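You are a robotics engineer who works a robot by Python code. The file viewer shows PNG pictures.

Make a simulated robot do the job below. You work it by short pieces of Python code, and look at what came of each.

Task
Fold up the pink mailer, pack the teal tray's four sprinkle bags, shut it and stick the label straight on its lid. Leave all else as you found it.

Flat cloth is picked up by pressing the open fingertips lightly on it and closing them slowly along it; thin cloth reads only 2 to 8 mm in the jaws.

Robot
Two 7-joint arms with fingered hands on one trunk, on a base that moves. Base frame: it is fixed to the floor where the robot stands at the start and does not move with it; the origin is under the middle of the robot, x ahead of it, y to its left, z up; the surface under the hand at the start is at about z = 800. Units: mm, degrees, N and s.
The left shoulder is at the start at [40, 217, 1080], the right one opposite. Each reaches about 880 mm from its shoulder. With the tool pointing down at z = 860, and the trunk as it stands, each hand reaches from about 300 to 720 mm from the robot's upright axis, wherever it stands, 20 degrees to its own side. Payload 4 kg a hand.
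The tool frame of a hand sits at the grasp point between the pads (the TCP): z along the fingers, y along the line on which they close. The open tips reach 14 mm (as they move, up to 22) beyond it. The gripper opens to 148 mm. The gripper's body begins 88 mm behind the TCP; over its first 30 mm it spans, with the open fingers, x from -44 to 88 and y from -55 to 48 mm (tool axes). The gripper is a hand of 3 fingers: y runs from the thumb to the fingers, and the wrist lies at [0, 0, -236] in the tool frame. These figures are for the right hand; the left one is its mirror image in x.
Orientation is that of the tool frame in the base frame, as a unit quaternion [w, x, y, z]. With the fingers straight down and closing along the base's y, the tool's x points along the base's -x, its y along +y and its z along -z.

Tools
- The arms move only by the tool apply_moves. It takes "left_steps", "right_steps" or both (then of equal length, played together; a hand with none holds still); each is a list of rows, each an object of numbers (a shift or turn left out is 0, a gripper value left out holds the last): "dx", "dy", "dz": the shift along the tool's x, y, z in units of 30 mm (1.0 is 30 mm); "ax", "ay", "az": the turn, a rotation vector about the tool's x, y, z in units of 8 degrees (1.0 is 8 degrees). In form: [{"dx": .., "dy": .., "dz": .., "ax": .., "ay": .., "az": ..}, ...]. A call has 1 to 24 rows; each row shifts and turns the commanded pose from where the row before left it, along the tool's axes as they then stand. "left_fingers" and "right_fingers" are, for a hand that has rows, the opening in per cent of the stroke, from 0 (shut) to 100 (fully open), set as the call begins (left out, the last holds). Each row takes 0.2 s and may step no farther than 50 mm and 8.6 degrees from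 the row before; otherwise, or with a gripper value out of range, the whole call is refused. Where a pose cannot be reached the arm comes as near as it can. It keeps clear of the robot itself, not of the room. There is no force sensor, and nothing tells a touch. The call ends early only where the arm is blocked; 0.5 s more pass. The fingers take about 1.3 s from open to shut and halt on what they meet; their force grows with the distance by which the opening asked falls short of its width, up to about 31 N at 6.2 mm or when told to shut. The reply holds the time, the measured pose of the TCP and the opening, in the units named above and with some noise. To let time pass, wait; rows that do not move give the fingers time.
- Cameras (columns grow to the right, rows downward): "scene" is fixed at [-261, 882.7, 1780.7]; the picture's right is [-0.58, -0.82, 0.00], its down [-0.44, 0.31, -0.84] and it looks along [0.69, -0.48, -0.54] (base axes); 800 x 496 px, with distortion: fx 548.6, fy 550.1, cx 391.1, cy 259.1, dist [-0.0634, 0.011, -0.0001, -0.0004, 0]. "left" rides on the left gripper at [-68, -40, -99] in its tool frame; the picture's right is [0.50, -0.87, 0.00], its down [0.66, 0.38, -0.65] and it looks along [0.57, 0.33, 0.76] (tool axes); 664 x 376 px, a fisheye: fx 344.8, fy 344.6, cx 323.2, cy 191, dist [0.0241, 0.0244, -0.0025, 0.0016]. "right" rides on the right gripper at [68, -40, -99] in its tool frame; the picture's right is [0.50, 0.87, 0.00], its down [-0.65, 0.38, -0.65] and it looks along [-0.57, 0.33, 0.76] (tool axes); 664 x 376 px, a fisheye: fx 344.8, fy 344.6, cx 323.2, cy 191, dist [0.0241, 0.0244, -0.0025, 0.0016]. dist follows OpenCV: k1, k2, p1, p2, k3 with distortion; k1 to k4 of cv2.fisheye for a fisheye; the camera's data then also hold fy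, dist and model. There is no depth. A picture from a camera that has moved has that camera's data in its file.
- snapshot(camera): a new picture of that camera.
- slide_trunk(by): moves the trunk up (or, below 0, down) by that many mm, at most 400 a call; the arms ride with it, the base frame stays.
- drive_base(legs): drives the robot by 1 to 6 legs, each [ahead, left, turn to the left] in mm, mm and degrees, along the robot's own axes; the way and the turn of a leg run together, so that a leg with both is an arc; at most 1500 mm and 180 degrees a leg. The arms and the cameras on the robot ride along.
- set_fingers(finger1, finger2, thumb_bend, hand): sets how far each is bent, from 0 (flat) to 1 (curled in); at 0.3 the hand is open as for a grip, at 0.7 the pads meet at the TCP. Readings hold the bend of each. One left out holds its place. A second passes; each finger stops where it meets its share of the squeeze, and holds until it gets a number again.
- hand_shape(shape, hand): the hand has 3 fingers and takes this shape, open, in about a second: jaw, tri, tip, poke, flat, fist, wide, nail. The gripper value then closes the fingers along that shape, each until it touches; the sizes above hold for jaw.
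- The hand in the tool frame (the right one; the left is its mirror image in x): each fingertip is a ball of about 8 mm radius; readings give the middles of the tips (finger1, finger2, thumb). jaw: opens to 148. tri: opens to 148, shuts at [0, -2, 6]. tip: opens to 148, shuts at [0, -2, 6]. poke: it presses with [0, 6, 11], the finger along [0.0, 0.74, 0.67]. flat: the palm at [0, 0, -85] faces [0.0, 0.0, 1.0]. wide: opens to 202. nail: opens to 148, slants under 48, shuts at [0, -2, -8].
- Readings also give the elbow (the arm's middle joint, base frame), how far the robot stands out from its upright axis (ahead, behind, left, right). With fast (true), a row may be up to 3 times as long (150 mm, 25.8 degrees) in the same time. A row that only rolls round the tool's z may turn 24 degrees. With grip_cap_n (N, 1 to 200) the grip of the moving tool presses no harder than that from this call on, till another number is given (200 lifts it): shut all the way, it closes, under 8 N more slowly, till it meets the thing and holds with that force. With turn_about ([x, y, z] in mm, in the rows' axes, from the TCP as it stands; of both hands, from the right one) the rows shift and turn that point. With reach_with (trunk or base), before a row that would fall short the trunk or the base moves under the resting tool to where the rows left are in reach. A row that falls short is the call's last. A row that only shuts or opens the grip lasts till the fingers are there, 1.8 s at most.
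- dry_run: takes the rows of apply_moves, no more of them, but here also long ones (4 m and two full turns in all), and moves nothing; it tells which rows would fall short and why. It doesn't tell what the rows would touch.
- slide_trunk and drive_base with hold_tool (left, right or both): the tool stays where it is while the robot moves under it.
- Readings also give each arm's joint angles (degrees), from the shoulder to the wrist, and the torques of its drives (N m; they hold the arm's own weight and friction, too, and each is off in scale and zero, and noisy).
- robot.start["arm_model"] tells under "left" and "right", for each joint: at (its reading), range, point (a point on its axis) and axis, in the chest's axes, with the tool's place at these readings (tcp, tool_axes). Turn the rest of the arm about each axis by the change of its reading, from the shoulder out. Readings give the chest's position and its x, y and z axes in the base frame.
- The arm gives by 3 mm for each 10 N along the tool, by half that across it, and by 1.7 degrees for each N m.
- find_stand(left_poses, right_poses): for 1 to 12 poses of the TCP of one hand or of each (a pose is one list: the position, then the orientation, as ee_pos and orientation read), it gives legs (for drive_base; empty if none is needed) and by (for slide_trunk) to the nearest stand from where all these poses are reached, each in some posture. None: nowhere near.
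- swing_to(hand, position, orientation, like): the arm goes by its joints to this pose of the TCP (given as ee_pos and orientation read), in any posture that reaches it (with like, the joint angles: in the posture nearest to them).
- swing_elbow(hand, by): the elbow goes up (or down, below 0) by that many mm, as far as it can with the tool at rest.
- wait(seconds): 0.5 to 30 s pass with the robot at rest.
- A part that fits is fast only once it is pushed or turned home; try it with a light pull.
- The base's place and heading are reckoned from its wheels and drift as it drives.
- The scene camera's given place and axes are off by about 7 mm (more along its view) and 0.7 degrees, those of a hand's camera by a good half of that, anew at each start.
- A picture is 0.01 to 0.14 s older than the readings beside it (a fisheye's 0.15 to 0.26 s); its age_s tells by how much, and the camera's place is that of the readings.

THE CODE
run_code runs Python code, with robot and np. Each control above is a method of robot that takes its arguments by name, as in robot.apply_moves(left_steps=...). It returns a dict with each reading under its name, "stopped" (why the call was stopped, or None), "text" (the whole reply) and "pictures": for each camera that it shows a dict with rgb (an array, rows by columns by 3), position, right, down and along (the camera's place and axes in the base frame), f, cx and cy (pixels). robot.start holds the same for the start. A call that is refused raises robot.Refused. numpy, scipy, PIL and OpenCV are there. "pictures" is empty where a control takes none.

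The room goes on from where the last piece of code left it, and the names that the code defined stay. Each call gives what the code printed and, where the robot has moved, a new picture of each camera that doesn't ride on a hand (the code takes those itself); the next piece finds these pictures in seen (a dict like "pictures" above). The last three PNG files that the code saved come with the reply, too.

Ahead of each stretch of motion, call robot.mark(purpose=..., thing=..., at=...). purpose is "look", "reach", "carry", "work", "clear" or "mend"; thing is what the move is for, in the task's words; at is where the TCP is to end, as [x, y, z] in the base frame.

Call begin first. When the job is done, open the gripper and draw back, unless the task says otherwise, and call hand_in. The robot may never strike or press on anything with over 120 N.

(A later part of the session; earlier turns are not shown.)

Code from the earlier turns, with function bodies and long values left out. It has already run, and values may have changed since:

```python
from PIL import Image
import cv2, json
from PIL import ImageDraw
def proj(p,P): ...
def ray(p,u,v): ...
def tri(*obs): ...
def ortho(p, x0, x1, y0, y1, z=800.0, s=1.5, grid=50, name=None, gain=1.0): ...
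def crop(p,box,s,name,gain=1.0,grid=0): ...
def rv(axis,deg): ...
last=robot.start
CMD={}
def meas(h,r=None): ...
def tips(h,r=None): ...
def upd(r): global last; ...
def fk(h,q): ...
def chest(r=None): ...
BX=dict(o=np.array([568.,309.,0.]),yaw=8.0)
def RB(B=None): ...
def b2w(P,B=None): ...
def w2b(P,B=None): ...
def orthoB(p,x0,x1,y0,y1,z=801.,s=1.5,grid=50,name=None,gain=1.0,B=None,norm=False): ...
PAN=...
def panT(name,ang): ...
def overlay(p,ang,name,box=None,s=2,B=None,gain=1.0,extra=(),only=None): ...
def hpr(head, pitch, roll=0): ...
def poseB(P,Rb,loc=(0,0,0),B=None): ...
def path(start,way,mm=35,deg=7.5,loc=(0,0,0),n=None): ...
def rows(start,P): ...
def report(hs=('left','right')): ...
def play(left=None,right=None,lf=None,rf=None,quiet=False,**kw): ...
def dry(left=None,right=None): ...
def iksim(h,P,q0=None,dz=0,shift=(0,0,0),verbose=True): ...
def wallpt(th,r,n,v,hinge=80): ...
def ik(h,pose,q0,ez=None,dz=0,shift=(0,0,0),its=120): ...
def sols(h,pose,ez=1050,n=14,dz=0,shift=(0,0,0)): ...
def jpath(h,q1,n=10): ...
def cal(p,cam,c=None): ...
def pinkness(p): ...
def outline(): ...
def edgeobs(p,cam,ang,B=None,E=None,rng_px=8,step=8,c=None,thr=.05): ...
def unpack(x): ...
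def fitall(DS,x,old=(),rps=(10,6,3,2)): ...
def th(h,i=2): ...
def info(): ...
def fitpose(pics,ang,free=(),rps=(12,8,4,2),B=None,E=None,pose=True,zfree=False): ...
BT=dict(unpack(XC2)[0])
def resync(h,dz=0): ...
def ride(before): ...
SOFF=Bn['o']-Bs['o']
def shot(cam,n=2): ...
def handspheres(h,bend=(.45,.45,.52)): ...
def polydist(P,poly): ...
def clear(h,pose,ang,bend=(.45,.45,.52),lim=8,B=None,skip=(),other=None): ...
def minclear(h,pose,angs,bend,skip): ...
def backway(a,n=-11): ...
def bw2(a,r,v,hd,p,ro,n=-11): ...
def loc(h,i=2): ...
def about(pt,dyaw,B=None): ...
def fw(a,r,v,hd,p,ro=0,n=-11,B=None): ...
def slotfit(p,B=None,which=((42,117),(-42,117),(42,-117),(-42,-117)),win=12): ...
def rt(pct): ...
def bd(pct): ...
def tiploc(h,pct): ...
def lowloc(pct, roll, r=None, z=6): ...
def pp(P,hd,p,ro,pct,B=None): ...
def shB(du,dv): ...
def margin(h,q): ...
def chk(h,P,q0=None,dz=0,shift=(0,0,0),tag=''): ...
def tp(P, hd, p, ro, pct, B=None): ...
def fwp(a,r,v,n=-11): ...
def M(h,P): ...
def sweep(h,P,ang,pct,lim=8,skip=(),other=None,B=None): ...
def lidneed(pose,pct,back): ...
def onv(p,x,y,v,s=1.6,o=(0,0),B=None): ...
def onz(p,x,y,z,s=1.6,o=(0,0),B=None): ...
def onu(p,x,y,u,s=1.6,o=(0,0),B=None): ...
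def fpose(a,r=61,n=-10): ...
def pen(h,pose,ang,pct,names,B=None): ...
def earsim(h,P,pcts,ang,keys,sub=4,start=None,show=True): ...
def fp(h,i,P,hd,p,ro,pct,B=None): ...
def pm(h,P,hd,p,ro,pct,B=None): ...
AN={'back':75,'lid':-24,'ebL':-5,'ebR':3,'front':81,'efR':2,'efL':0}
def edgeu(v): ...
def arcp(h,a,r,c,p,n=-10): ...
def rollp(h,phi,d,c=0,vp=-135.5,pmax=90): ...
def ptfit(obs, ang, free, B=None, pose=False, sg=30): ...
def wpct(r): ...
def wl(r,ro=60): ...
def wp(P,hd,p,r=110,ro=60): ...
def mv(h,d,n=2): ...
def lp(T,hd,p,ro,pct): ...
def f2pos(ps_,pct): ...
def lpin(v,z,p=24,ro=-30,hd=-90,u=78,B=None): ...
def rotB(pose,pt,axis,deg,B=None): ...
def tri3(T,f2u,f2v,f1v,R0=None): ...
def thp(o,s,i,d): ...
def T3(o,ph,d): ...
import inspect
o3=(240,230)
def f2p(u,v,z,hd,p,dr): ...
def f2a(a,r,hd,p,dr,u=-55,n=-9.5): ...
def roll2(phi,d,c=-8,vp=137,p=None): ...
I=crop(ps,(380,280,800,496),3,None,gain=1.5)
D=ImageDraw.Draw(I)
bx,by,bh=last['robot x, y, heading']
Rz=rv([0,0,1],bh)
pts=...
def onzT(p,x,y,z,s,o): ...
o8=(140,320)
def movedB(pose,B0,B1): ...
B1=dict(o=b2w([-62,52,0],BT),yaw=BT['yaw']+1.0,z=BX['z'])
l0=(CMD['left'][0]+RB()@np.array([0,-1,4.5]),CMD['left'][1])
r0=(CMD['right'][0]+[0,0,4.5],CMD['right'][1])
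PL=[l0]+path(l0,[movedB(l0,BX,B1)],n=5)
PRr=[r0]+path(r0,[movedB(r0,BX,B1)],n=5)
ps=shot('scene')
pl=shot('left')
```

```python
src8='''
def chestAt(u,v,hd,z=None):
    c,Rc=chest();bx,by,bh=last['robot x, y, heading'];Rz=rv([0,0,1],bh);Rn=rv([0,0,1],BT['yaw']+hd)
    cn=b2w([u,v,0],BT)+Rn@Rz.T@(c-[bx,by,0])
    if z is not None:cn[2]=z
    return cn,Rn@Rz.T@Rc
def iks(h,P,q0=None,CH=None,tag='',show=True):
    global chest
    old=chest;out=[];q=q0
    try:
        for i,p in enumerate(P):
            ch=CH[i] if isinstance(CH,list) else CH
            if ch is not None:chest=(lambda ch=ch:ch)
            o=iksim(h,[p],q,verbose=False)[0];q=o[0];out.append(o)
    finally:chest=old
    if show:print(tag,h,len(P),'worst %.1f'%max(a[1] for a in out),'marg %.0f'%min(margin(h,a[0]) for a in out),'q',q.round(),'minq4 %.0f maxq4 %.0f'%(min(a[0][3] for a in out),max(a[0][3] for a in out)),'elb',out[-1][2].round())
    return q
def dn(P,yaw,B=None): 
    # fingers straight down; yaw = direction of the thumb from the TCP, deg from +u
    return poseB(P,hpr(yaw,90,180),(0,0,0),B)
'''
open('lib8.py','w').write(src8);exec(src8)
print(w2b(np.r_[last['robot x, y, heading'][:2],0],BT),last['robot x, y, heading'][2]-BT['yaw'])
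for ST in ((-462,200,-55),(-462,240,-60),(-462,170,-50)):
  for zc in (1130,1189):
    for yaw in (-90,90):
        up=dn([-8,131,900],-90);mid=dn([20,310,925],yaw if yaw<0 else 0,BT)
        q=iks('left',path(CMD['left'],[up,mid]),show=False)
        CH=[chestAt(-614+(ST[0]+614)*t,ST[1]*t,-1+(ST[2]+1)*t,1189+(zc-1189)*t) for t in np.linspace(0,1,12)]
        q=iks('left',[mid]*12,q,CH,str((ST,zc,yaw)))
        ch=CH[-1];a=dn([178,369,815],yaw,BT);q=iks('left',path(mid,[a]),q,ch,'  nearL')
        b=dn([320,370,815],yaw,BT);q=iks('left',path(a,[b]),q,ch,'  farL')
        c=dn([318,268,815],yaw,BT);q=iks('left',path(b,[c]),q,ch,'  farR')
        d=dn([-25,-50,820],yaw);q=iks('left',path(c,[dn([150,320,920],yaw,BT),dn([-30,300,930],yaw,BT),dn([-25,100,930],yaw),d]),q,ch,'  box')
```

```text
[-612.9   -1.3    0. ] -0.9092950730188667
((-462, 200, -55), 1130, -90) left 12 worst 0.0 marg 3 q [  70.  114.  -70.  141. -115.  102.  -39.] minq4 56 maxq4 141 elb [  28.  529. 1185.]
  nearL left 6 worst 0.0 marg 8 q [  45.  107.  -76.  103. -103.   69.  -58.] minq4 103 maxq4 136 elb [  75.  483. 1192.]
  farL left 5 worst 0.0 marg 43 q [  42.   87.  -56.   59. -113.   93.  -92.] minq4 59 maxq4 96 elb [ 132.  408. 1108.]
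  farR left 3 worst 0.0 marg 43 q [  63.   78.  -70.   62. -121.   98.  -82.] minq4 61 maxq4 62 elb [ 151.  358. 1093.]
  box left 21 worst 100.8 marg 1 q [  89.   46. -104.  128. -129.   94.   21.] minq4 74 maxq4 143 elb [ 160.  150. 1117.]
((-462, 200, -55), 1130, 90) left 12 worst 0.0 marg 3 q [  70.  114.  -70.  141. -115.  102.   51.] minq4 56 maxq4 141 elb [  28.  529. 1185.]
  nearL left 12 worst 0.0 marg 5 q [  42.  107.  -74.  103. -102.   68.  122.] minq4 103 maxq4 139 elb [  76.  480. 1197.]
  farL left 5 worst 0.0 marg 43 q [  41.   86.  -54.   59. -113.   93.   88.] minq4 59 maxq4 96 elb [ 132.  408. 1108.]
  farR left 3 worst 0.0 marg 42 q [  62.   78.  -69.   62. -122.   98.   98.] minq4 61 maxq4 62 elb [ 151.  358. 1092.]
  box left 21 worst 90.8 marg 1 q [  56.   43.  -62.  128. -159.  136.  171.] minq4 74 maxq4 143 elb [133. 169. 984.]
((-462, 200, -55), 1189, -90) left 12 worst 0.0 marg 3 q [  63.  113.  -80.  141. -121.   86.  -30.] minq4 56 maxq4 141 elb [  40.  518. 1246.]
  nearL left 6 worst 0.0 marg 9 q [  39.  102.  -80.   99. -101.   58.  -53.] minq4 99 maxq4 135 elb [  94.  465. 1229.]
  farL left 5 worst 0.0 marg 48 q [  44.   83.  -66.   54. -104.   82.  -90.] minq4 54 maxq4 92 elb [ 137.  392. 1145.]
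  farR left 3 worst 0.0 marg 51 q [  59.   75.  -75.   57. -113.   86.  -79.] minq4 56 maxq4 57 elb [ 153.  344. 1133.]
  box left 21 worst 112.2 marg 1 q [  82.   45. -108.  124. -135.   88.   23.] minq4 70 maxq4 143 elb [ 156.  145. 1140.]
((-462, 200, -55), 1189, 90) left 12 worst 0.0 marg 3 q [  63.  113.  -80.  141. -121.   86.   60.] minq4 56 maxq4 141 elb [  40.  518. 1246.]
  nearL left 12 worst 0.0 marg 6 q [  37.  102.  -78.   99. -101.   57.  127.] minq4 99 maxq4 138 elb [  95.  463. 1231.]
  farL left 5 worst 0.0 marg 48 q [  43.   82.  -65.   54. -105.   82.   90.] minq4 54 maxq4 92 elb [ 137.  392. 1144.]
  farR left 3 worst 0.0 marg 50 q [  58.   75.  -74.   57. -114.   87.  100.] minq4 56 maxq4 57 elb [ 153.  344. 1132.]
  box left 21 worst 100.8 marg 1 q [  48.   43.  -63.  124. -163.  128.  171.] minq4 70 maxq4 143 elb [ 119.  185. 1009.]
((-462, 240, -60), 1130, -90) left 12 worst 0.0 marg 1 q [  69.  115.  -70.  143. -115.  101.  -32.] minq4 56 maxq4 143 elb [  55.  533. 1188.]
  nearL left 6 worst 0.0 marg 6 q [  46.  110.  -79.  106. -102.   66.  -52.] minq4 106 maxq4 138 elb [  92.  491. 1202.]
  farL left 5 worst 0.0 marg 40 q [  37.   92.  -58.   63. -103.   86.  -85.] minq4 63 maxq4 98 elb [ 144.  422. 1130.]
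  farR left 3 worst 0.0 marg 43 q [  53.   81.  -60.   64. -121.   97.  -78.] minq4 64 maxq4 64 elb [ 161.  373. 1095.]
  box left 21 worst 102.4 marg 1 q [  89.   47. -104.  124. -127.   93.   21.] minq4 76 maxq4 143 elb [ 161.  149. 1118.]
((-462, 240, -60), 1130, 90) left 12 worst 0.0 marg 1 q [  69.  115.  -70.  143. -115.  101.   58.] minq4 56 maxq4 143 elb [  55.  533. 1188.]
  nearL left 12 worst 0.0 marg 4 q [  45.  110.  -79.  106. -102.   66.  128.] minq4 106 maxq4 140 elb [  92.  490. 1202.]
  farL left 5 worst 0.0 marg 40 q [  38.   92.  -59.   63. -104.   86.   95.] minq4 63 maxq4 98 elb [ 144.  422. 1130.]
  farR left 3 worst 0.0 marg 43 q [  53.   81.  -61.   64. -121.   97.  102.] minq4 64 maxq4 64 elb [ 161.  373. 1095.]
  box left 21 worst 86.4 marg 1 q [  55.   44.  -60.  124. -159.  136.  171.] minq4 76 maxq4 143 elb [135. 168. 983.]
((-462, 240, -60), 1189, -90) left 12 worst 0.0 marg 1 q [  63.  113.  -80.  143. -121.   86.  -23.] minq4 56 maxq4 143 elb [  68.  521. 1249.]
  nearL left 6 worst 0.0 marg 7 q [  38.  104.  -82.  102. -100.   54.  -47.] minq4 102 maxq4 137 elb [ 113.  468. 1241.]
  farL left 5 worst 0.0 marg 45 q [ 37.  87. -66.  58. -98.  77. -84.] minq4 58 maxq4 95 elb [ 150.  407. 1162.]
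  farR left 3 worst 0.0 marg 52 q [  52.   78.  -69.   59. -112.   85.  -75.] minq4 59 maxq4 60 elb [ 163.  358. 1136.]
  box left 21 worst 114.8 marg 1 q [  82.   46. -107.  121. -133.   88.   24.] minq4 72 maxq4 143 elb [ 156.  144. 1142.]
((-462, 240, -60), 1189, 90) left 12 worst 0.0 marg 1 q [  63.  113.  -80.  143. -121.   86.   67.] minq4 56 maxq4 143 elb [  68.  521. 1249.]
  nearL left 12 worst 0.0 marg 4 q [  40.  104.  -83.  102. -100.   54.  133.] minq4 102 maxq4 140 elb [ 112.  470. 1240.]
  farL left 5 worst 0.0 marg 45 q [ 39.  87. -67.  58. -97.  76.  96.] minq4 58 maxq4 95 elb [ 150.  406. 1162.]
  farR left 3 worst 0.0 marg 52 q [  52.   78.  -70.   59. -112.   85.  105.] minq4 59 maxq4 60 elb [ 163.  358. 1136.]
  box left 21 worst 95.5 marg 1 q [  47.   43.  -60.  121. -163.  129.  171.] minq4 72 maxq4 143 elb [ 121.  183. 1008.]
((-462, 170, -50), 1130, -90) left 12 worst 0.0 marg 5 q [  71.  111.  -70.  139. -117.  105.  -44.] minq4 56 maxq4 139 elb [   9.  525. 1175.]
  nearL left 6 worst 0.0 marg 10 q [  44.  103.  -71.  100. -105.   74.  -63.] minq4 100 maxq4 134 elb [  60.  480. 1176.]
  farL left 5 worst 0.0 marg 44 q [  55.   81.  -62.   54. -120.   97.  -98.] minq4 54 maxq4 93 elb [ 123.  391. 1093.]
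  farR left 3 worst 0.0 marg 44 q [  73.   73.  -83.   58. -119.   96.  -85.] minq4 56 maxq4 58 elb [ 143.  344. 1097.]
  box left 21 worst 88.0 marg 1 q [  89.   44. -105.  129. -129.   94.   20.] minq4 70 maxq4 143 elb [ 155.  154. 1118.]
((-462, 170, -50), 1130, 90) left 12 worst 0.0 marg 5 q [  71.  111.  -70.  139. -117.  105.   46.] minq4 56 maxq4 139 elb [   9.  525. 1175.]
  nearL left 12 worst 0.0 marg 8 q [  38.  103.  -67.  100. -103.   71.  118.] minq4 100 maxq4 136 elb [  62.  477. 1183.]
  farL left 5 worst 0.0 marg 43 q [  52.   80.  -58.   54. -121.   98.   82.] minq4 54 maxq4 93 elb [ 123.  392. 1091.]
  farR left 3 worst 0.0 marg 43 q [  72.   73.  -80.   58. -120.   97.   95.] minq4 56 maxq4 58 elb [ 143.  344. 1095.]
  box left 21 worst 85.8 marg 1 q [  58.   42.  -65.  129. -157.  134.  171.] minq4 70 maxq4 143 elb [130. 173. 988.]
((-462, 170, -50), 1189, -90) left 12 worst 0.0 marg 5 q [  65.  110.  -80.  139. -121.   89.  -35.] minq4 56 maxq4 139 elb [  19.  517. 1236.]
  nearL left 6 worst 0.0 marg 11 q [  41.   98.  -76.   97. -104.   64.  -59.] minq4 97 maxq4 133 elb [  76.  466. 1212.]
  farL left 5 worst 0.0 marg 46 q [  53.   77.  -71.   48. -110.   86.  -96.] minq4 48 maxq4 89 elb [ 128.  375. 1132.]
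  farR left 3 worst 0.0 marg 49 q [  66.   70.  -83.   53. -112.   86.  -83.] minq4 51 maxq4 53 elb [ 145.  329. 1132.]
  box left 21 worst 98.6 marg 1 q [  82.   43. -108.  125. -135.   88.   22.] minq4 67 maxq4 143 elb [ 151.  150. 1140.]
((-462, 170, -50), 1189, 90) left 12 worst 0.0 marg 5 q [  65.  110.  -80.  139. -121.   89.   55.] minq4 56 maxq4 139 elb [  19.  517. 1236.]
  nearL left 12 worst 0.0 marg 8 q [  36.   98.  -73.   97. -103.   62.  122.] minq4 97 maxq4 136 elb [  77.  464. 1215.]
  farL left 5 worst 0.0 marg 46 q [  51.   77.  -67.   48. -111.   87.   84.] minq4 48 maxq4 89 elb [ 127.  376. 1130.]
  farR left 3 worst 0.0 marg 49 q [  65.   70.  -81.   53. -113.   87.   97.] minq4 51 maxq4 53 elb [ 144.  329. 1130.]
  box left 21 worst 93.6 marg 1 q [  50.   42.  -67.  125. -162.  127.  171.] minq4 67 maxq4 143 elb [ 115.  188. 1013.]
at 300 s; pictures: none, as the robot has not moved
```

```python
src='''
def armclear(h,q,ang,ch=None,lim=40):
    c,Rc=ch or chest();x,Rx,pts,axs=fk(h,np.array(q,float));Pw=c+pts@Rc.T
    S=[(Pw[1]+(Pw[3]-Pw[1])*t,55) for t in (.4,.6,.8)]+[(Pw[3],72)]+[(Pw[3]+(Pw[5]-Pw[3])*t,50) for t in (.25,.5,.75)]+[(Pw[5],62)]
    Ww=np.array([a for a,b in S]);r=np.array([b for a,b in S]);W=w2b(Ww)-[0,0,BX['z']];out={}
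    for n in ('lid','tuck','wL','wR','front','sL','sR'):
        R,t=panT(n,ang);Lc=(W-t)@R;d=np.hypot(polydist(Lc[:,:2],PAN[n][3]),Lc[:,2])-r
        if d.min()<lim:out[n]=(round(d.min()),int(d.argmin()))
    T=w2b(Ww,BT)
    for n,lo,hi in (('table',(-165.5,-450,775),(420,430,799.3)),('shelf',(165,-900,1160),(430,185,1190)),('wall',(425,-900,0),(500,900,2000)),('disp',(55,-440,799),(185,-305,860))):
        d=np.linalg.norm(T-np.clip(T,lo,hi),axis=1)-r
        if d.min()<lim:out[n]=(round(d.min()),int(d.argmin()))
    return out
def ikc(h,P,ang,q0=None,ch=None,tag='',lim=40):
    q=q0;out={};w=0;m=999;q4=[]
    for i,p in enumerate(P):
        global chest
        old=chest
        try:
            if ch is not None:chest=(lambda:ch)
            o=iksim(h,[p],q,verbose=False)[0]
        finally:chest=old
        q=o[0];w=max(w,o[1]);m=min(m,margin(h,q));q4.append(q[3])
        for k,v in armclear(h,q,ang[i] if isinstance(ang,list) else ang,ch,lim).items():
            if k not in out or v[0]<out[k][0]:out[k]=v+(i,)
    print(tag,h,len(P),'worst %.1f marg %.0f q4 %.0f..%.0f'%(w,m,min(q4),max(q4)),q.round(),'elb',o[2].round(),out)
    return q
'''
open('lib8.py','a').write(src);exec(src)
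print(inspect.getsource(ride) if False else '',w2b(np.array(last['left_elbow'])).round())
up=dn([-8,131,897],-90);park=dn([10,330,925],-90,BT)
PL=path(CMD['left'],[up,dn([-60,250,920],-90,BT),park],mm=32)
sweep('left',PL[1:],AN,45,lim=25);q0=ikc('left',PL,AN)
rpark=poseB([-140,-275,935],hpr(80,55,-180))
PRr=path(CMD['right'],[pp((-2,-34,850),90,60,-180,42),pp((-15,-60,900),90,60,-180,42),rpark],mm=32)
sweep('right',PRr[1:],AN,42,lim=15);ikc('right',PRr,AN)
for ST in ((-462,200,-42),(-462,230,-45),(-462,200,-37)):
    CH=[chestAt(-613+(ST[0]+613)*t,ST[1]*t,-1+(ST[2]+1)*t) for t in np.linspace(0,1,12)]
    q=iks('left',[park]*12,q0,CH,str(ST));ch=CH[-1]
    a=dn([178,269,815],-90,BT);q=ikc('left',path(park,[a]),AN,q,ch,'  nearR')
    T=[dn([150,310,900],-90,BT),dn([-20,300,925],-90,BT),dn([-30,140,925],-90),dn([-25,-30,915],-90),dn([-25,-30,820],-90)]
    q2=ikc('left',path(a,T),AN,q,ch,'  box')
    for nm,P in (('farL',[315,385,815]),('farR',[315,285,815])):ikc('left',path(a,[dn(P,-90,BT)]),AN,q,ch,'  '+nm)
```

```text
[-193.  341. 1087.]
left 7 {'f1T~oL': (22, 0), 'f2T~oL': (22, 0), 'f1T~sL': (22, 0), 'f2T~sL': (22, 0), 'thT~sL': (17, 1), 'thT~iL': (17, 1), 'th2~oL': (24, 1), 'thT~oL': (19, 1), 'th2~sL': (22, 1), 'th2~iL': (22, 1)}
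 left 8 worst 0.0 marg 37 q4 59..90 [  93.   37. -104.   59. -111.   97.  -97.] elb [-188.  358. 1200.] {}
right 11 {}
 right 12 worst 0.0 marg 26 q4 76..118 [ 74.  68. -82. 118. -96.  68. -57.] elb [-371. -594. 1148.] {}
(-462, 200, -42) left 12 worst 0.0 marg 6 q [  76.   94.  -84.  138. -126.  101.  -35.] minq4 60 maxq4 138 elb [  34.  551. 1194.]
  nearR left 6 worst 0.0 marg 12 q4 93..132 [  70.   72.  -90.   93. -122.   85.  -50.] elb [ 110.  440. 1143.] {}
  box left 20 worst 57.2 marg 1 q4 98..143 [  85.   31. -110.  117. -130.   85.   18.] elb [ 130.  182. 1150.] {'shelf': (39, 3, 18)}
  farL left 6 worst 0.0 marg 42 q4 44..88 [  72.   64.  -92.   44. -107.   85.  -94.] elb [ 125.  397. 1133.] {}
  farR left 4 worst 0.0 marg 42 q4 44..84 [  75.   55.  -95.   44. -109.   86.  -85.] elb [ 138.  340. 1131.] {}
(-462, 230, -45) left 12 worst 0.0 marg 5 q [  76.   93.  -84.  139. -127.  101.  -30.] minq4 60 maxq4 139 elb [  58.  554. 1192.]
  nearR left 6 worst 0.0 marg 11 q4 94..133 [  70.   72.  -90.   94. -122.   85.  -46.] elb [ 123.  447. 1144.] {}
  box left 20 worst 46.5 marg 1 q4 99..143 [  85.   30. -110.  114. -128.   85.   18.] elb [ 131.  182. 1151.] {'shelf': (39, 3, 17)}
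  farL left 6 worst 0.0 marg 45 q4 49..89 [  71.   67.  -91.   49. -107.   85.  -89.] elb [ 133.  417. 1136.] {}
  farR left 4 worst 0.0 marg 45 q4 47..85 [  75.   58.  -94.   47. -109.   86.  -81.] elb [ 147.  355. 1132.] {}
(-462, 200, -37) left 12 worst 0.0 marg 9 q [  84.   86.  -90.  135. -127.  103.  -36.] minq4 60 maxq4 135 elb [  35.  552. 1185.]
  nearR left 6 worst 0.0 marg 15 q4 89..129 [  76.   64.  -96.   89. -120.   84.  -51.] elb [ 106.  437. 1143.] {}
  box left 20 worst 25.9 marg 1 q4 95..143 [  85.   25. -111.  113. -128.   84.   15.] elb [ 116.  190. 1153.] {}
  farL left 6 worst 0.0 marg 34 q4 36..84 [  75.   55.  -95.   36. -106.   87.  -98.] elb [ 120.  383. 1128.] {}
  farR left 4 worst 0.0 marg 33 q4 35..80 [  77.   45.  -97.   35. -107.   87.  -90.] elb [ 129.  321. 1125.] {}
at 300 s; pictures: none, as the robot has not moved
```

```python
def bagclear(P,ang,off=(0,-25)):
    out={}
    g=np.array([[a,b] for a in (-35,0,35,80) for b in (-36,0,36)],float)
    for i,p in enumerate(P):
        Rb=p[1]@(RB(BT)@hpr(-90,90,180)).T@RB(BT)
        Ww=p[0]+np.c_[g+off,np.full(len(g),-6.)]@Rb.T;W=w2b(Ww)-[0,0,BX['z']]
        for n in ('lid','wL','sL','front','back'):
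            R,t=panT(n,ang);Lc=(W-t)@R;d=(np.hypot(polydist(Lc[:,:2],PAN[n][3]),Lc[:,2])-8).min()
            if d<25 and (n not in out or d<out[n][0]):out[n]=(round(d),i)
    return out
for ST in ((-465,255,-38),(-465,280,-41),(-465,250,-34)):
  for zc in (1189,):
    CH=[chestAt(-613+(ST[0]+613)*t,ST[1]*t,-1+(ST[2]+1)*t,1189+(zc-1189)*t) for t in np.linspace(0,1,12)]
    q=iks('left',[park]*12,q0,CH,str(ST));ch=CH[-1]
    a=dn([178,295,815],-90,BT);q=ikc('left',path(park,[a]),AN,q,ch,'  nearR')
    T=[dn([170,305,880],-90,BT),dn([60,325,905],-90,BT),dn([-20,305,915],-90,BT),dn([-62,240,920],-90,BT),dn([-25,100,920],-90),dn([-25,-25,915],-90),dn([-25,-25,820],-90)]
    P=path(a,T,mm=20);q2=ikc('left',P,AN,q,ch,'  box');print('   bag',bagclear(P[:-4],AN));sweep('left',P[4:-4],AN,40,lim=25)
    for nm,P in (('farL',[315,395,815]),('farR',[315,295,815])):ikc('left',path(a,[dn(P,-90,BT)]),AN,q,ch,'  '+nm)
```

```text
(-465, 255, -38) left 12 worst 0.0 marg 10 q [  89.   77.  -95.  134. -127.  103.  -27.] minq4 60 maxq4 134 elb [  75.  555. 1185.]
  nearR left 6 worst 0.0 marg 17 q4 88..127 [  78.   62.  -98.   88. -120.   84.  -48.] elb [ 114.  468. 1144.] {}
  box left 33 worst 0.0 marg 4 q4 90..140 [  86.   19. -110.  104. -123.   83.   12.] elb [ 102.  204. 1153.] {}
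   bag {'wL': (-4, 14), 'lid': (16, 17), 'front': (21, 28)}
left 25 {'th1~wL': (22, 5), 'cam~wL': (23, 9), 'f22~front': (23, 24), 'f2T~front': (22, 24)}
  farL left 5 worst 0.0 marg 35 q4 37..81 [  76.   52.  -96.   37. -107.   87.  -93.] elb [ 125.  413. 1128.] {}
  farR left 4 worst 0.0 marg 27 q4 29..78 [  77.   40.  -97.   29. -107.   88.  -90.] elb [ 129.  333. 1122.] {}
(-465, 280, -41) left 12 worst 0.0 marg 10 q [  89.   77.  -95.  134. -127.  103.  -24.] minq4 60 maxq4 134 elb [  93.  555. 1185.]
  nearR left 6 worst 0.0 marg 16 q4 89..128 [  77.   63.  -98.   89. -120.   84.  -46.] elb [ 125.  473. 1144.] {}
  box left 33 worst 0.0 marg 4 q4 91..140 [  86.   20. -109.  101. -123.   84.   12.] elb [ 102.  204. 1153.] {}
   bag {'wL': (-4, 14), 'lid': (16, 17), 'front': (21, 28)}
left 25 {'th1~wL': (22, 5), 'cam~wL': (23, 9), 'f22~front': (23, 24), 'f2T~front': (22, 24)}
  farL left 5 worst 0.0 marg 40 q4 42..83 [  76.   56.  -95.   42. -107.   86.  -89.] elb [ 133.  432. 1131.] {}
  farR left 4 worst 0.0 marg 31 q4 33..79 [  77.   43.  -97.   33. -107.   88.  -85.] elb [ 137.  351. 1124.] {}
(-465, 250, -34) left 12 worst 0.0 marg 13 q [  91.   72.  -98.  131. -126.  102.  -28.] minq4 60 maxq4 131 elb [  69.  555. 1189.]
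  nearR left 6 worst 0.0 marg 19 q4 85..125 [  79.   56. -100.   85. -119.   84.  -50.] elb [ 107.  464. 1143.] {}
  box left 33 worst 0.0 marg 6 q4 87..138 [  86.   15. -110.  101. -122.   83.    9.] elb [  91.  209. 1154.] {}
   bag {'wL': (-4, 14), 'lid': (16, 17), 'front': (21, 28)}
left 25 {'th1~wL': (22, 5), 'cam~wL': (23, 9), 'f22~front': (23, 24), 'f2T~front': (22, 24)}
  farL left 5 worst 0.0 marg 25 q4 27..78 [  77.   44.  -97.   27. -106.   88. -100.] elb [ 118.  389. 1121.] {}
  farR left 4 worst 3.5 marg 10 q4 12..74 [  77.   28.  -99.   12. -104.   91. -100.] elb [ 111.  292. 1112.] {}
at 300 s; pictures: none, as the robot has not moved
```

```python
c0=CMD['left'];up=dn([-8,131,900],-90)
PL=[c0]*3+path(c0,[up],mm=22)+path(up,[dn([-60,250,920],-90,BT),park],mm=32)
PRr=[CMD['right']]*3+path(CMD['right'],[pp((-2,-34,850),90,60,-180,42),pp((-15,-60,900),90,60,-180,42),rpark],mm=32)
robot.mark(purpose='clear',thing='pink mailer, now folded up',at=[float(x) for x in park[0]])
play(left=PL,right=PRr,lf=45)
ps=shot('scene');pl=shot('left');pr=shot('right')
overlay(ps,AN,'a.png',(240,230,580,496),3.6,gain=1.1);crop(pl,(0,0,664,376),1.6,'b.png',gain=1.5);crop(pr,(0,0,664,376),1.6,'c.png',gain=1.5)
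```

```text
left tcp_b [ 76.8 273.  928. ] err [-0.  -3.7  3. ] rot 0.6 q [84.3, 38.5, -82.5, 62.5, -132.0, 110.6, -101.0] open 66.6
right tcp_b [-138.7 -276.1  935.8] err [ 1.3 -1.1  0.8] rot 0.3 q [72.5, 68.6, -79.6, 119.0, -97.1, 69.2, -57.0] open 62.8
at 306 s; pictures: scene, a.png, b.png, c.png
```

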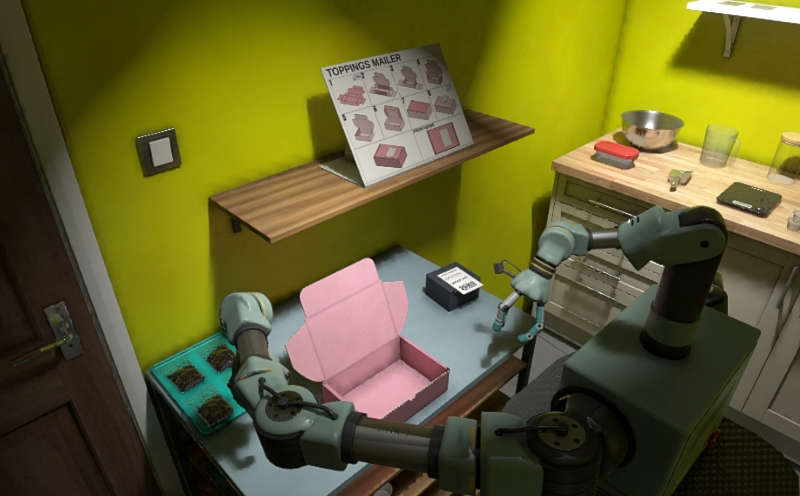

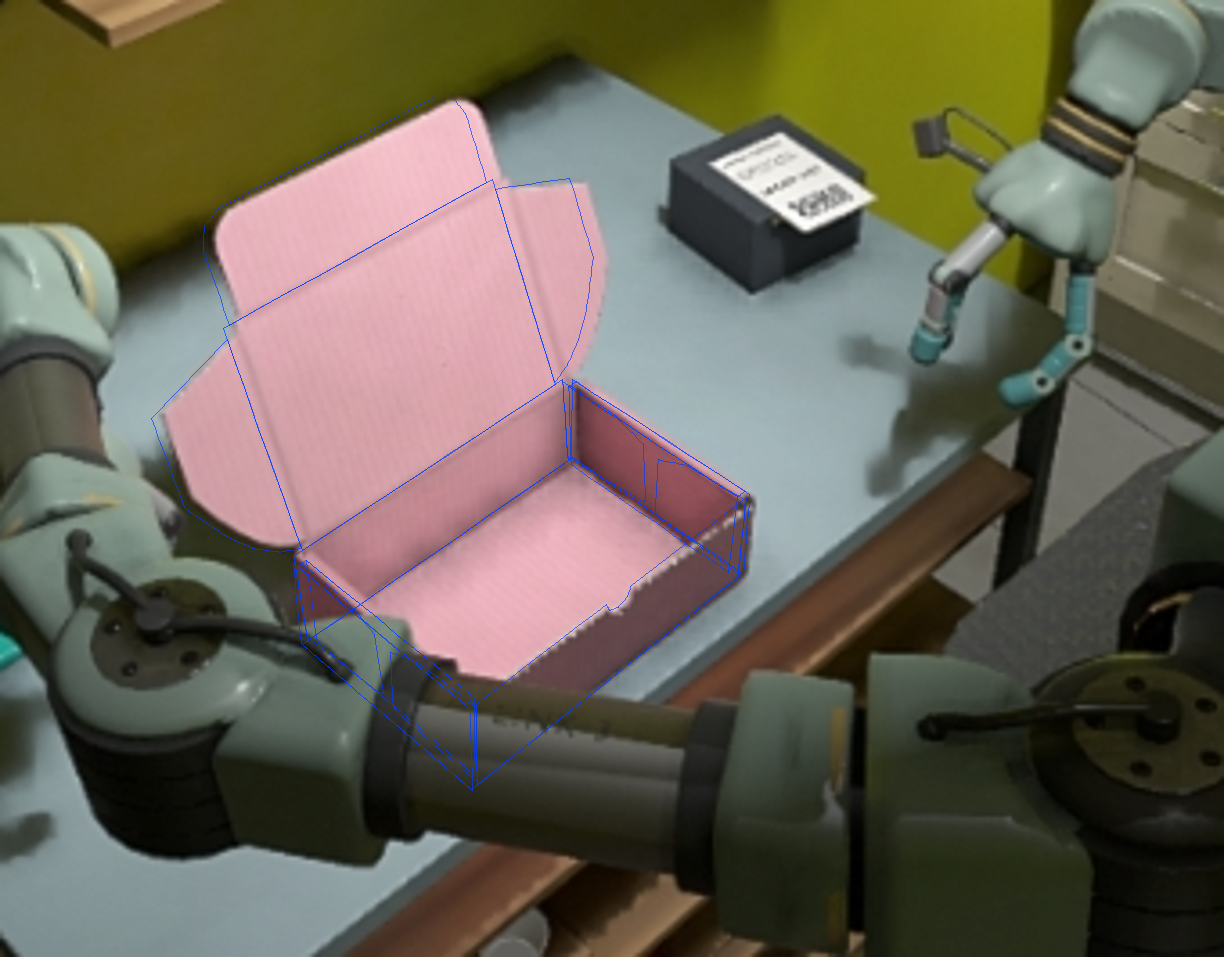

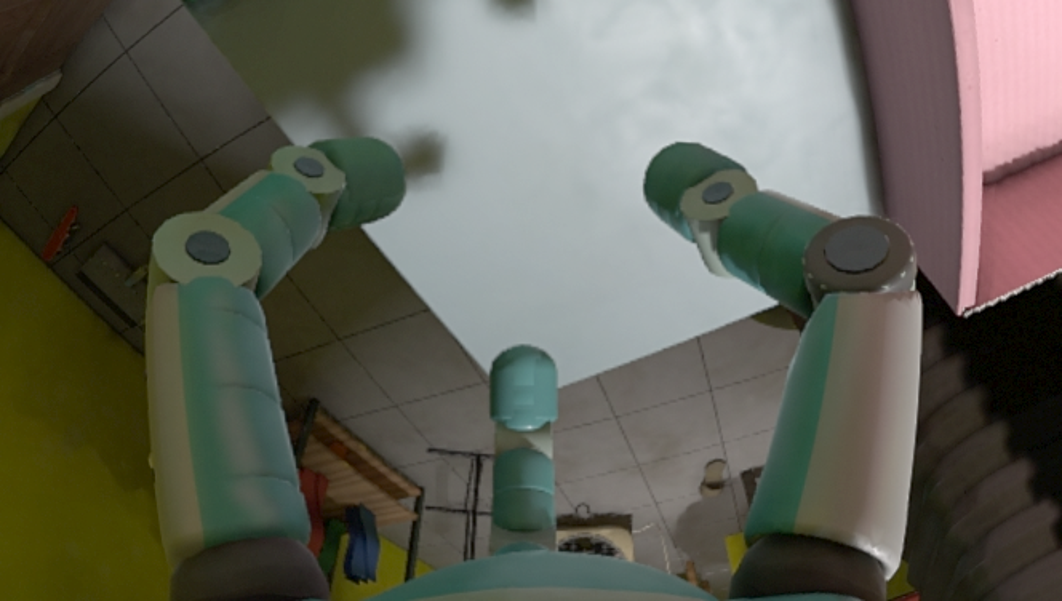

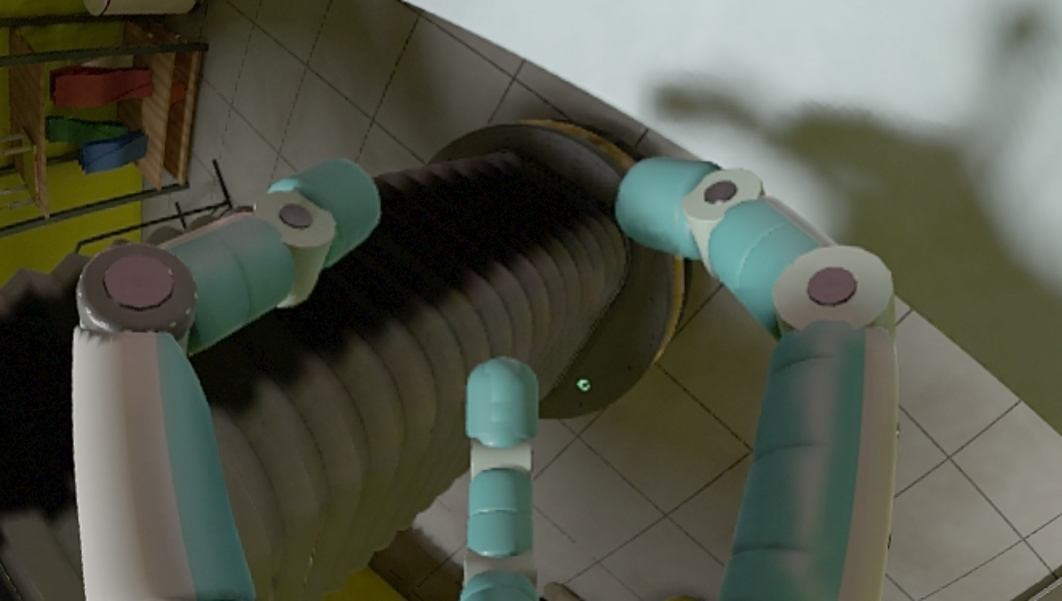

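```python
obs=[(ps,'front',(-153.5,-120),(749,503),3.6,o3),(ps,'front',(-80,-120),(746,574),3.6,o3),(ps,'wL',(281,177),(163,414),3.6,o3),(ps,'wR',(281,-177),(586,184),3.6,o3),(ps,'back',(152.5,120),(302,550),3.6,o3),(ps,'back',(152.5,-120),(570,378),3.6,o3),
(pl,'front',(-153.5,120),(968,315),1.6,(0,0)),(ps,'front',(-143,0),(618,609),3.6,o3)]
Bn,an=ptfit(obs,AN,['front','back','lid'],pose=True,sg=3);BX.update(Bn);AN.update(an);print(w2b(BX['o'],BT),BX['yaw']-BT['yaw'])
print('left edge',[onzT(pl,x,y,799.3,1.6,(0,0)).tolist() for x,y in ((182,0),(272,118),(365,228),(430,308),(485,372))])
print('front edge',[onzT(pl,x,y,799.3,1.6,(0,0)).tolist() for x,y in ((562,386),(600,374),(700,338),(775,306))])
print('front edge R',[onzT(pr,x,y,799.3,1.6,(0,0)).tolist() for x,y in ((402,0),(522,60),(645,127),(912,308),(1020,400))])
def driveto(u,v,hd,**kw):
    bx,by,bh=last['robot x, y, heading'];d=rv([0,0,1],-bh)@(b2w([u,v,0],BT)-[bx,by,0]);t=BT['yaw']+hd-bh
    a=np.radians(t/2);b=rv([0,0,1],-t/2)@d*(a/np.sin(a) if abs(a)>1e-4 else 1)
    print('leg',b[:2].round(),round(t,1))
    upd(robot.drive_base(legs=[[float(b[0]),float(b[1]),float(t)]],**kw))
    bx,by,bh=last['robot x, y, heading'];print(last['stopped'],w2b(np.array([bx,by,0]),BT),bh-BT['yaw'])
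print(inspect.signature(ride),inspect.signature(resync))
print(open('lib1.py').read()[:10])
import dis
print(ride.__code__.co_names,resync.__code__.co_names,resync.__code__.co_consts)
```

```text
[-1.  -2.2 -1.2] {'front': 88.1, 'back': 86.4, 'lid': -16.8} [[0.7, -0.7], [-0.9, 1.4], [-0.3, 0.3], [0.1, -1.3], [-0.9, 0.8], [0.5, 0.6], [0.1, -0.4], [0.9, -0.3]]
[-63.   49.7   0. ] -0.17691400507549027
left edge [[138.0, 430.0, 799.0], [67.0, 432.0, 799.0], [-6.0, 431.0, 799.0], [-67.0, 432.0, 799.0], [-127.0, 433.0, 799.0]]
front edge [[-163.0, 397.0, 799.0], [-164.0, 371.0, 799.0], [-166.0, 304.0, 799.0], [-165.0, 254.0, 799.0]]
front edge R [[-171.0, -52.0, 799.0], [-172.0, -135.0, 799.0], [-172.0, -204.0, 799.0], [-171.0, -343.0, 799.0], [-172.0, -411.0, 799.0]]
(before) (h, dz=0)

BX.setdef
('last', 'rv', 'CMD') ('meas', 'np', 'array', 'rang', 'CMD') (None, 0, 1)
at 306 s; pictures: none, as the robot has not moved
```

```python
before=dict(last);cl=CMD['left'];ps_before=ps
robot.mark(purpose='reach',thing='sprinkle bags in the teal tray',at=[float(x) for x in cl[0]])
driveto(-468,280,-41,hold_tool='left')
try: ride(before)
except Exception as e: print('ride',e)
CMD['left']=cl;report();print(w2b(np.array(last['left_elbow']),BT).round(),last['chest position'])
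ps=shot('scene');pl=shot('left');pr=shot('right')
ex=[b2w([-165.5,v,799.3],BT) for v in range(-400,440,40)]+[b2w([u,431.5,799.3],BT) for u in range(-160,400,40)]
overlay(pl,AN,'b.png',None,1.6,gain=1.3,extra=ex);overlay(pr,AN,'c.png',None,1.6,gain=1.3,extra=ex)
overlay(ps,AN,'a.png',(140,200,600,496),2.6,gain=1.2,extra=list(tips('left'))+list(tips('right')))
```

```text
leg [ 35. 321.] -40.1
None [-462.3  290.1    0. ] -41.60929507301886
ride too many values to unpack (expected 3)
left tcp_b [ 78.5 278.4 928.7] err [ 6.4 -2.   3.7] rot 1.1 q [66.7, 75.7, -68.6, 134.9, -133.5, 114.5, -28.8] open 66.6
right tcp_b [-229.9 -205.7  936.9] err [-96.5  69.9   1.9] rot 41.1 q [72.4, 68.4, -79.7, 118.7, -97.1, 69.2, -57.1] open 62.8
[  29.  609. 1156.] [72.1, 527.3, 1189.4]
at 313 s; pictures: scene, b.png, c.png, a.png
```

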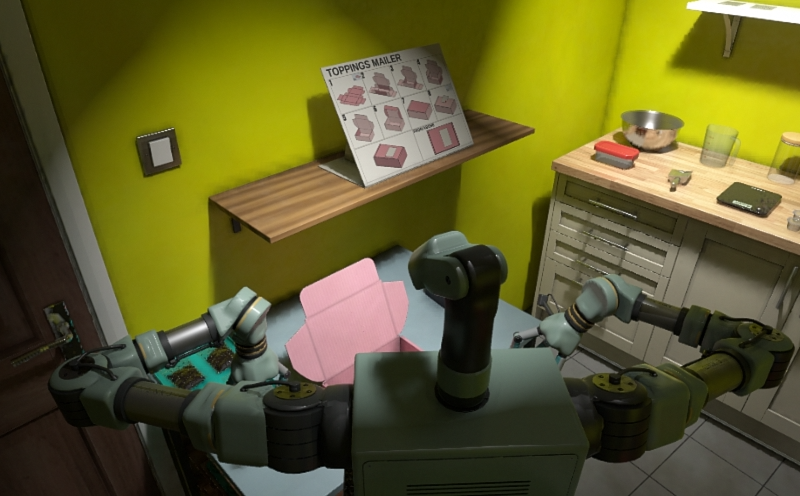

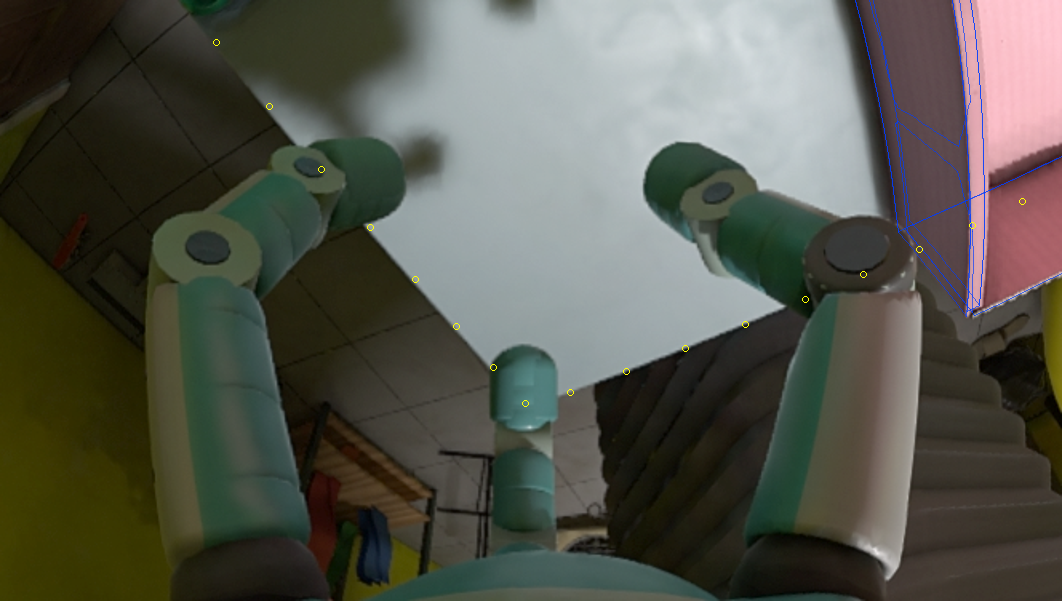

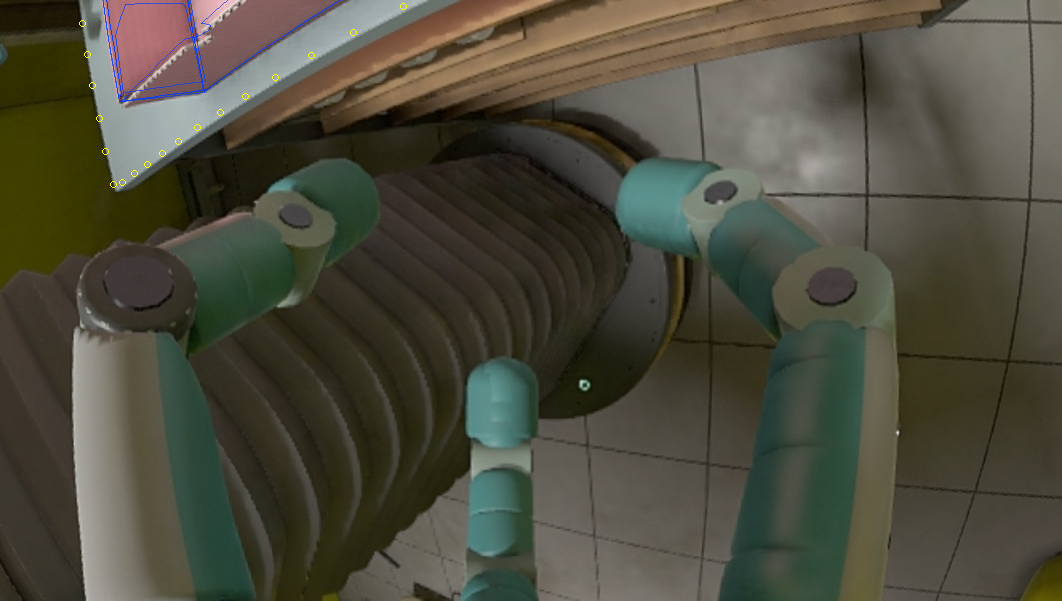

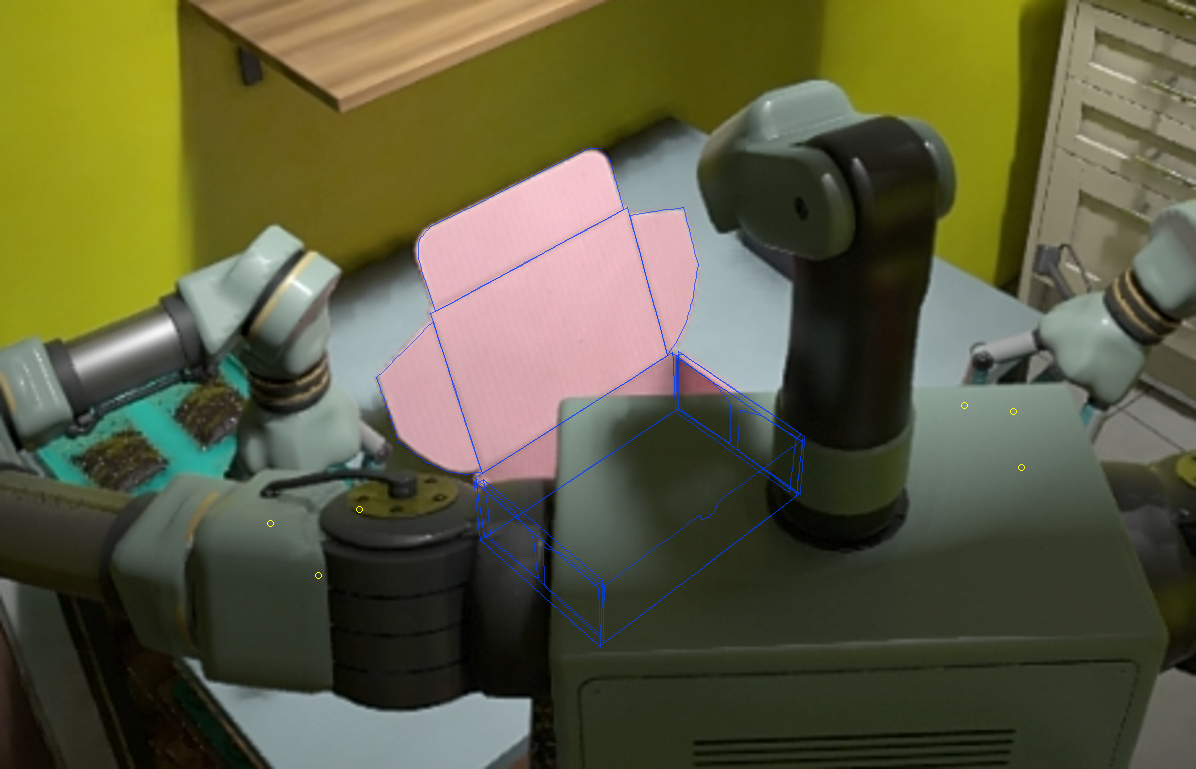

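```python
ride(before['robot x, y, heading']);CMD['left']=meas('left');report()
hv=dn([185,290,880],-90,BT);P=path(CMD['left'],[dn([120,315,910],-90,BT),hv],mm=32);ikc('left',P,AN)
robot.mark(purpose='reach',thing='first sprinkle bag',at=[float(x) for x in hv[0]])
play(left=P,lf=70)
pl=shot('left',4);ps=shot('scene')
ex=[b2w([u,v,812],BT) for u,v in ((144,303),(146,236),(208,238),(209,301),(144,401),(143,339),(215,336),(211,398))]+[b2w([126,216,818],BT),b2w([119,423,818],BT)]
overlay(pl,AN,'b.png',None,1.9,gain=1.3,extra=ex)
```

```text
left tcp_b [ 78.5 278.4 928.7] err [0. 0. 0.] rot 0.0 q [66.7, 75.7, -68.6, 134.9, -133.5, 114.5, -28.8] open 66.6
right tcp_b [-229.9 -205.7  936.9] err [-0.2 -4.3  1.9] rot 0.5 q [72.4, 68.4, -79.7, 118.7, -97.1, 69.2, -57.1] open 62.8
 left 6 worst 0.0 marg 17 q4 91..127 [  85.   64.  -98.   91. -120.   94.  -49.] elb [ 122.  484. 1173.] {}
left tcp_b [248.9 239.3 877.4] err [ 1.6 -1.7 -2.6] rot 0.3 q [68.2, 63.4, -72.3, 92.0, -133.9, 107.3, -54.9] open 101.2
at 315 s; pictures: scene, b.png
```

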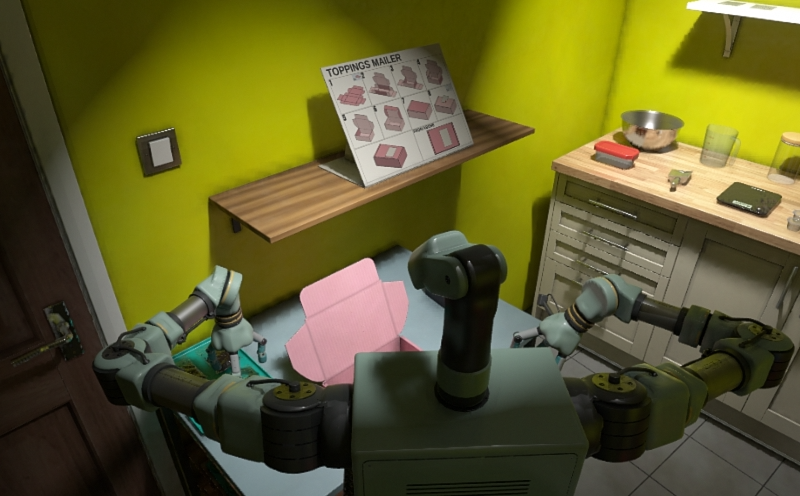

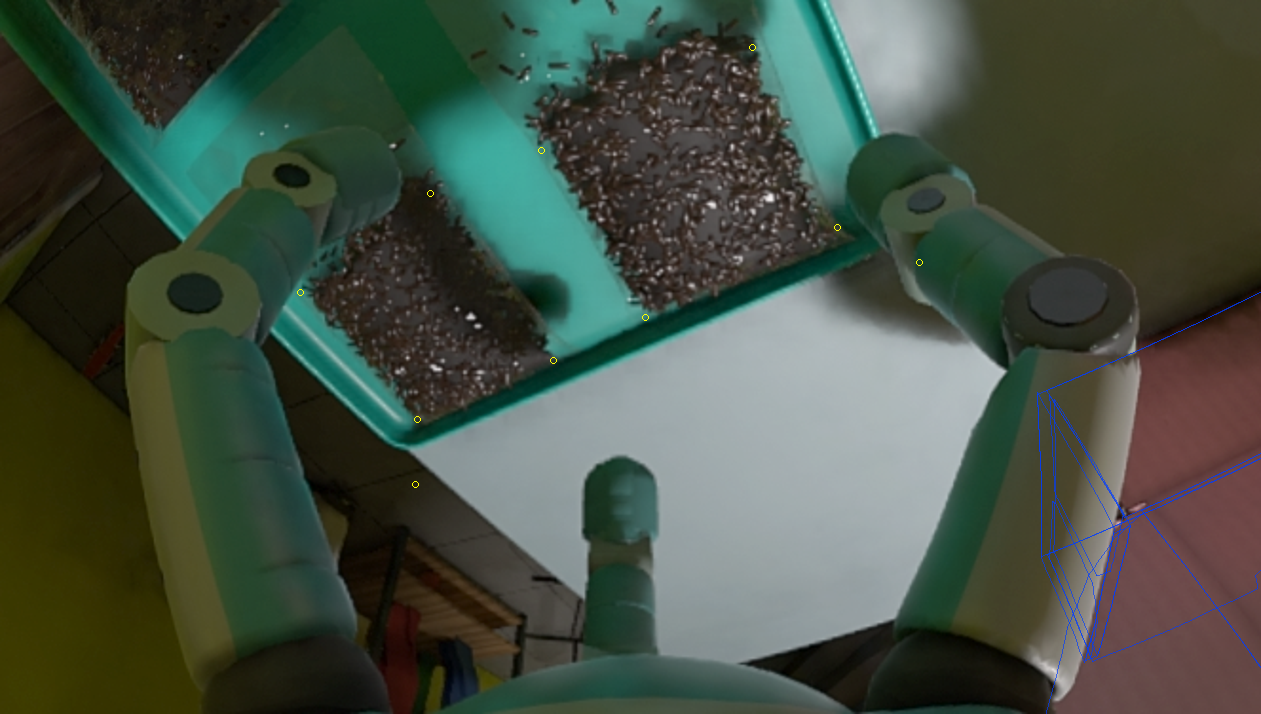

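```python
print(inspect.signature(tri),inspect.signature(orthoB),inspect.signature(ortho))
ps0=cal(dict(robot.start['pictures']['scene']),'scene');ps0['position']=ps0['position']+SOFF
def rayT(p,x,y,s,o):
    d=ray(p,x/s-.5+o[0],y/s-.5+o[1]);d=d[1] if isinstance(d,tuple) else d
    return p['position'],d/np.linalg.norm(d)
def tri2(*obs,B=None):
    A=np.zeros((3,3));b=np.zeros(3);Rr=[rayT(*o) for o in obs]
    for c,d in Rr:M=np.eye(3)-np.outer(d,d);A+=M;b+=M@c
    X=np.linalg.solve(A,b);return w2b(X,B or BT).round(1),[round(float(np.linalg.norm(np.cross(X-c,d))),1) for c,d in Rr]
print('rim corner',tri2((ps,520,915,8,o8),(pl,402,445,1.9,(0,0))))
print('nearL corner',tri2((ps,555,850,8,o8),(pl,417,422,1.9,(0,0))))
print('farL corner',tri2((ps,340,583,8,o8),(pl,157,128,1.9,(0,0))))
def topT(p,u0,u1,v0,v1,z,s,name,gain=1.3,grid=20,B=None):
    B=B or BT;U,V=np.meshgrid(np.arange(u1,u0,-1/s),np.arange(v1,v0,-1/s),indexing='ij')
    W=b2w(np.c_[U.ravel(),V.ravel(),np.full(U.size,z)],B);uv=proj(p,W).astype(np.float32)
    im=cv2.remap(p['rgb'],uv[:,0].reshape(U.shape),uv[:,1].reshape(U.shape),cv2.INTER_CUBIC)
    I=Image.fromarray(np.clip(255*(im/255.)**(1/gain),0,255).astype(np.uint8));D=ImageDraw.Draw(I,'RGBA')
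    for u in range(int(np.ceil(u0/grid)*grid),int(u1),grid):D.line([(0,(u1-u)*s),(I.width,(u1-u)*s)],fill=(255,255,0,70));D.text((2,(u1-u)*s),str(u),fill=(255,255,0))
    for v in range(int(np.ceil(v0/grid)*grid),int(v1),grid):D.line([((v1-v)*s,0),((v1-v)*s,I.height)],fill=(255,255,0,70));D.text(((v1-v)*s+2,2),str(v),fill=(255,255,0))
    if name:I.save(name)
    return I
topT(pl,110,340,200,440,808,4.5,'a.png')
crop(pl,(130,0,480,250),3.4,'b.png',gain=1.6)
```

```text
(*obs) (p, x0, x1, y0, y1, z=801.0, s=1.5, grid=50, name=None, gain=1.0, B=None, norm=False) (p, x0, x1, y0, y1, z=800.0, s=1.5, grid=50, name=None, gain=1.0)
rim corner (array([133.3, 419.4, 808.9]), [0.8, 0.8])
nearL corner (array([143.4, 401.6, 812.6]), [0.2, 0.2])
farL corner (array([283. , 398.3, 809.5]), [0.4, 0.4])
at 315 s; pictures: a.png, b.png
```

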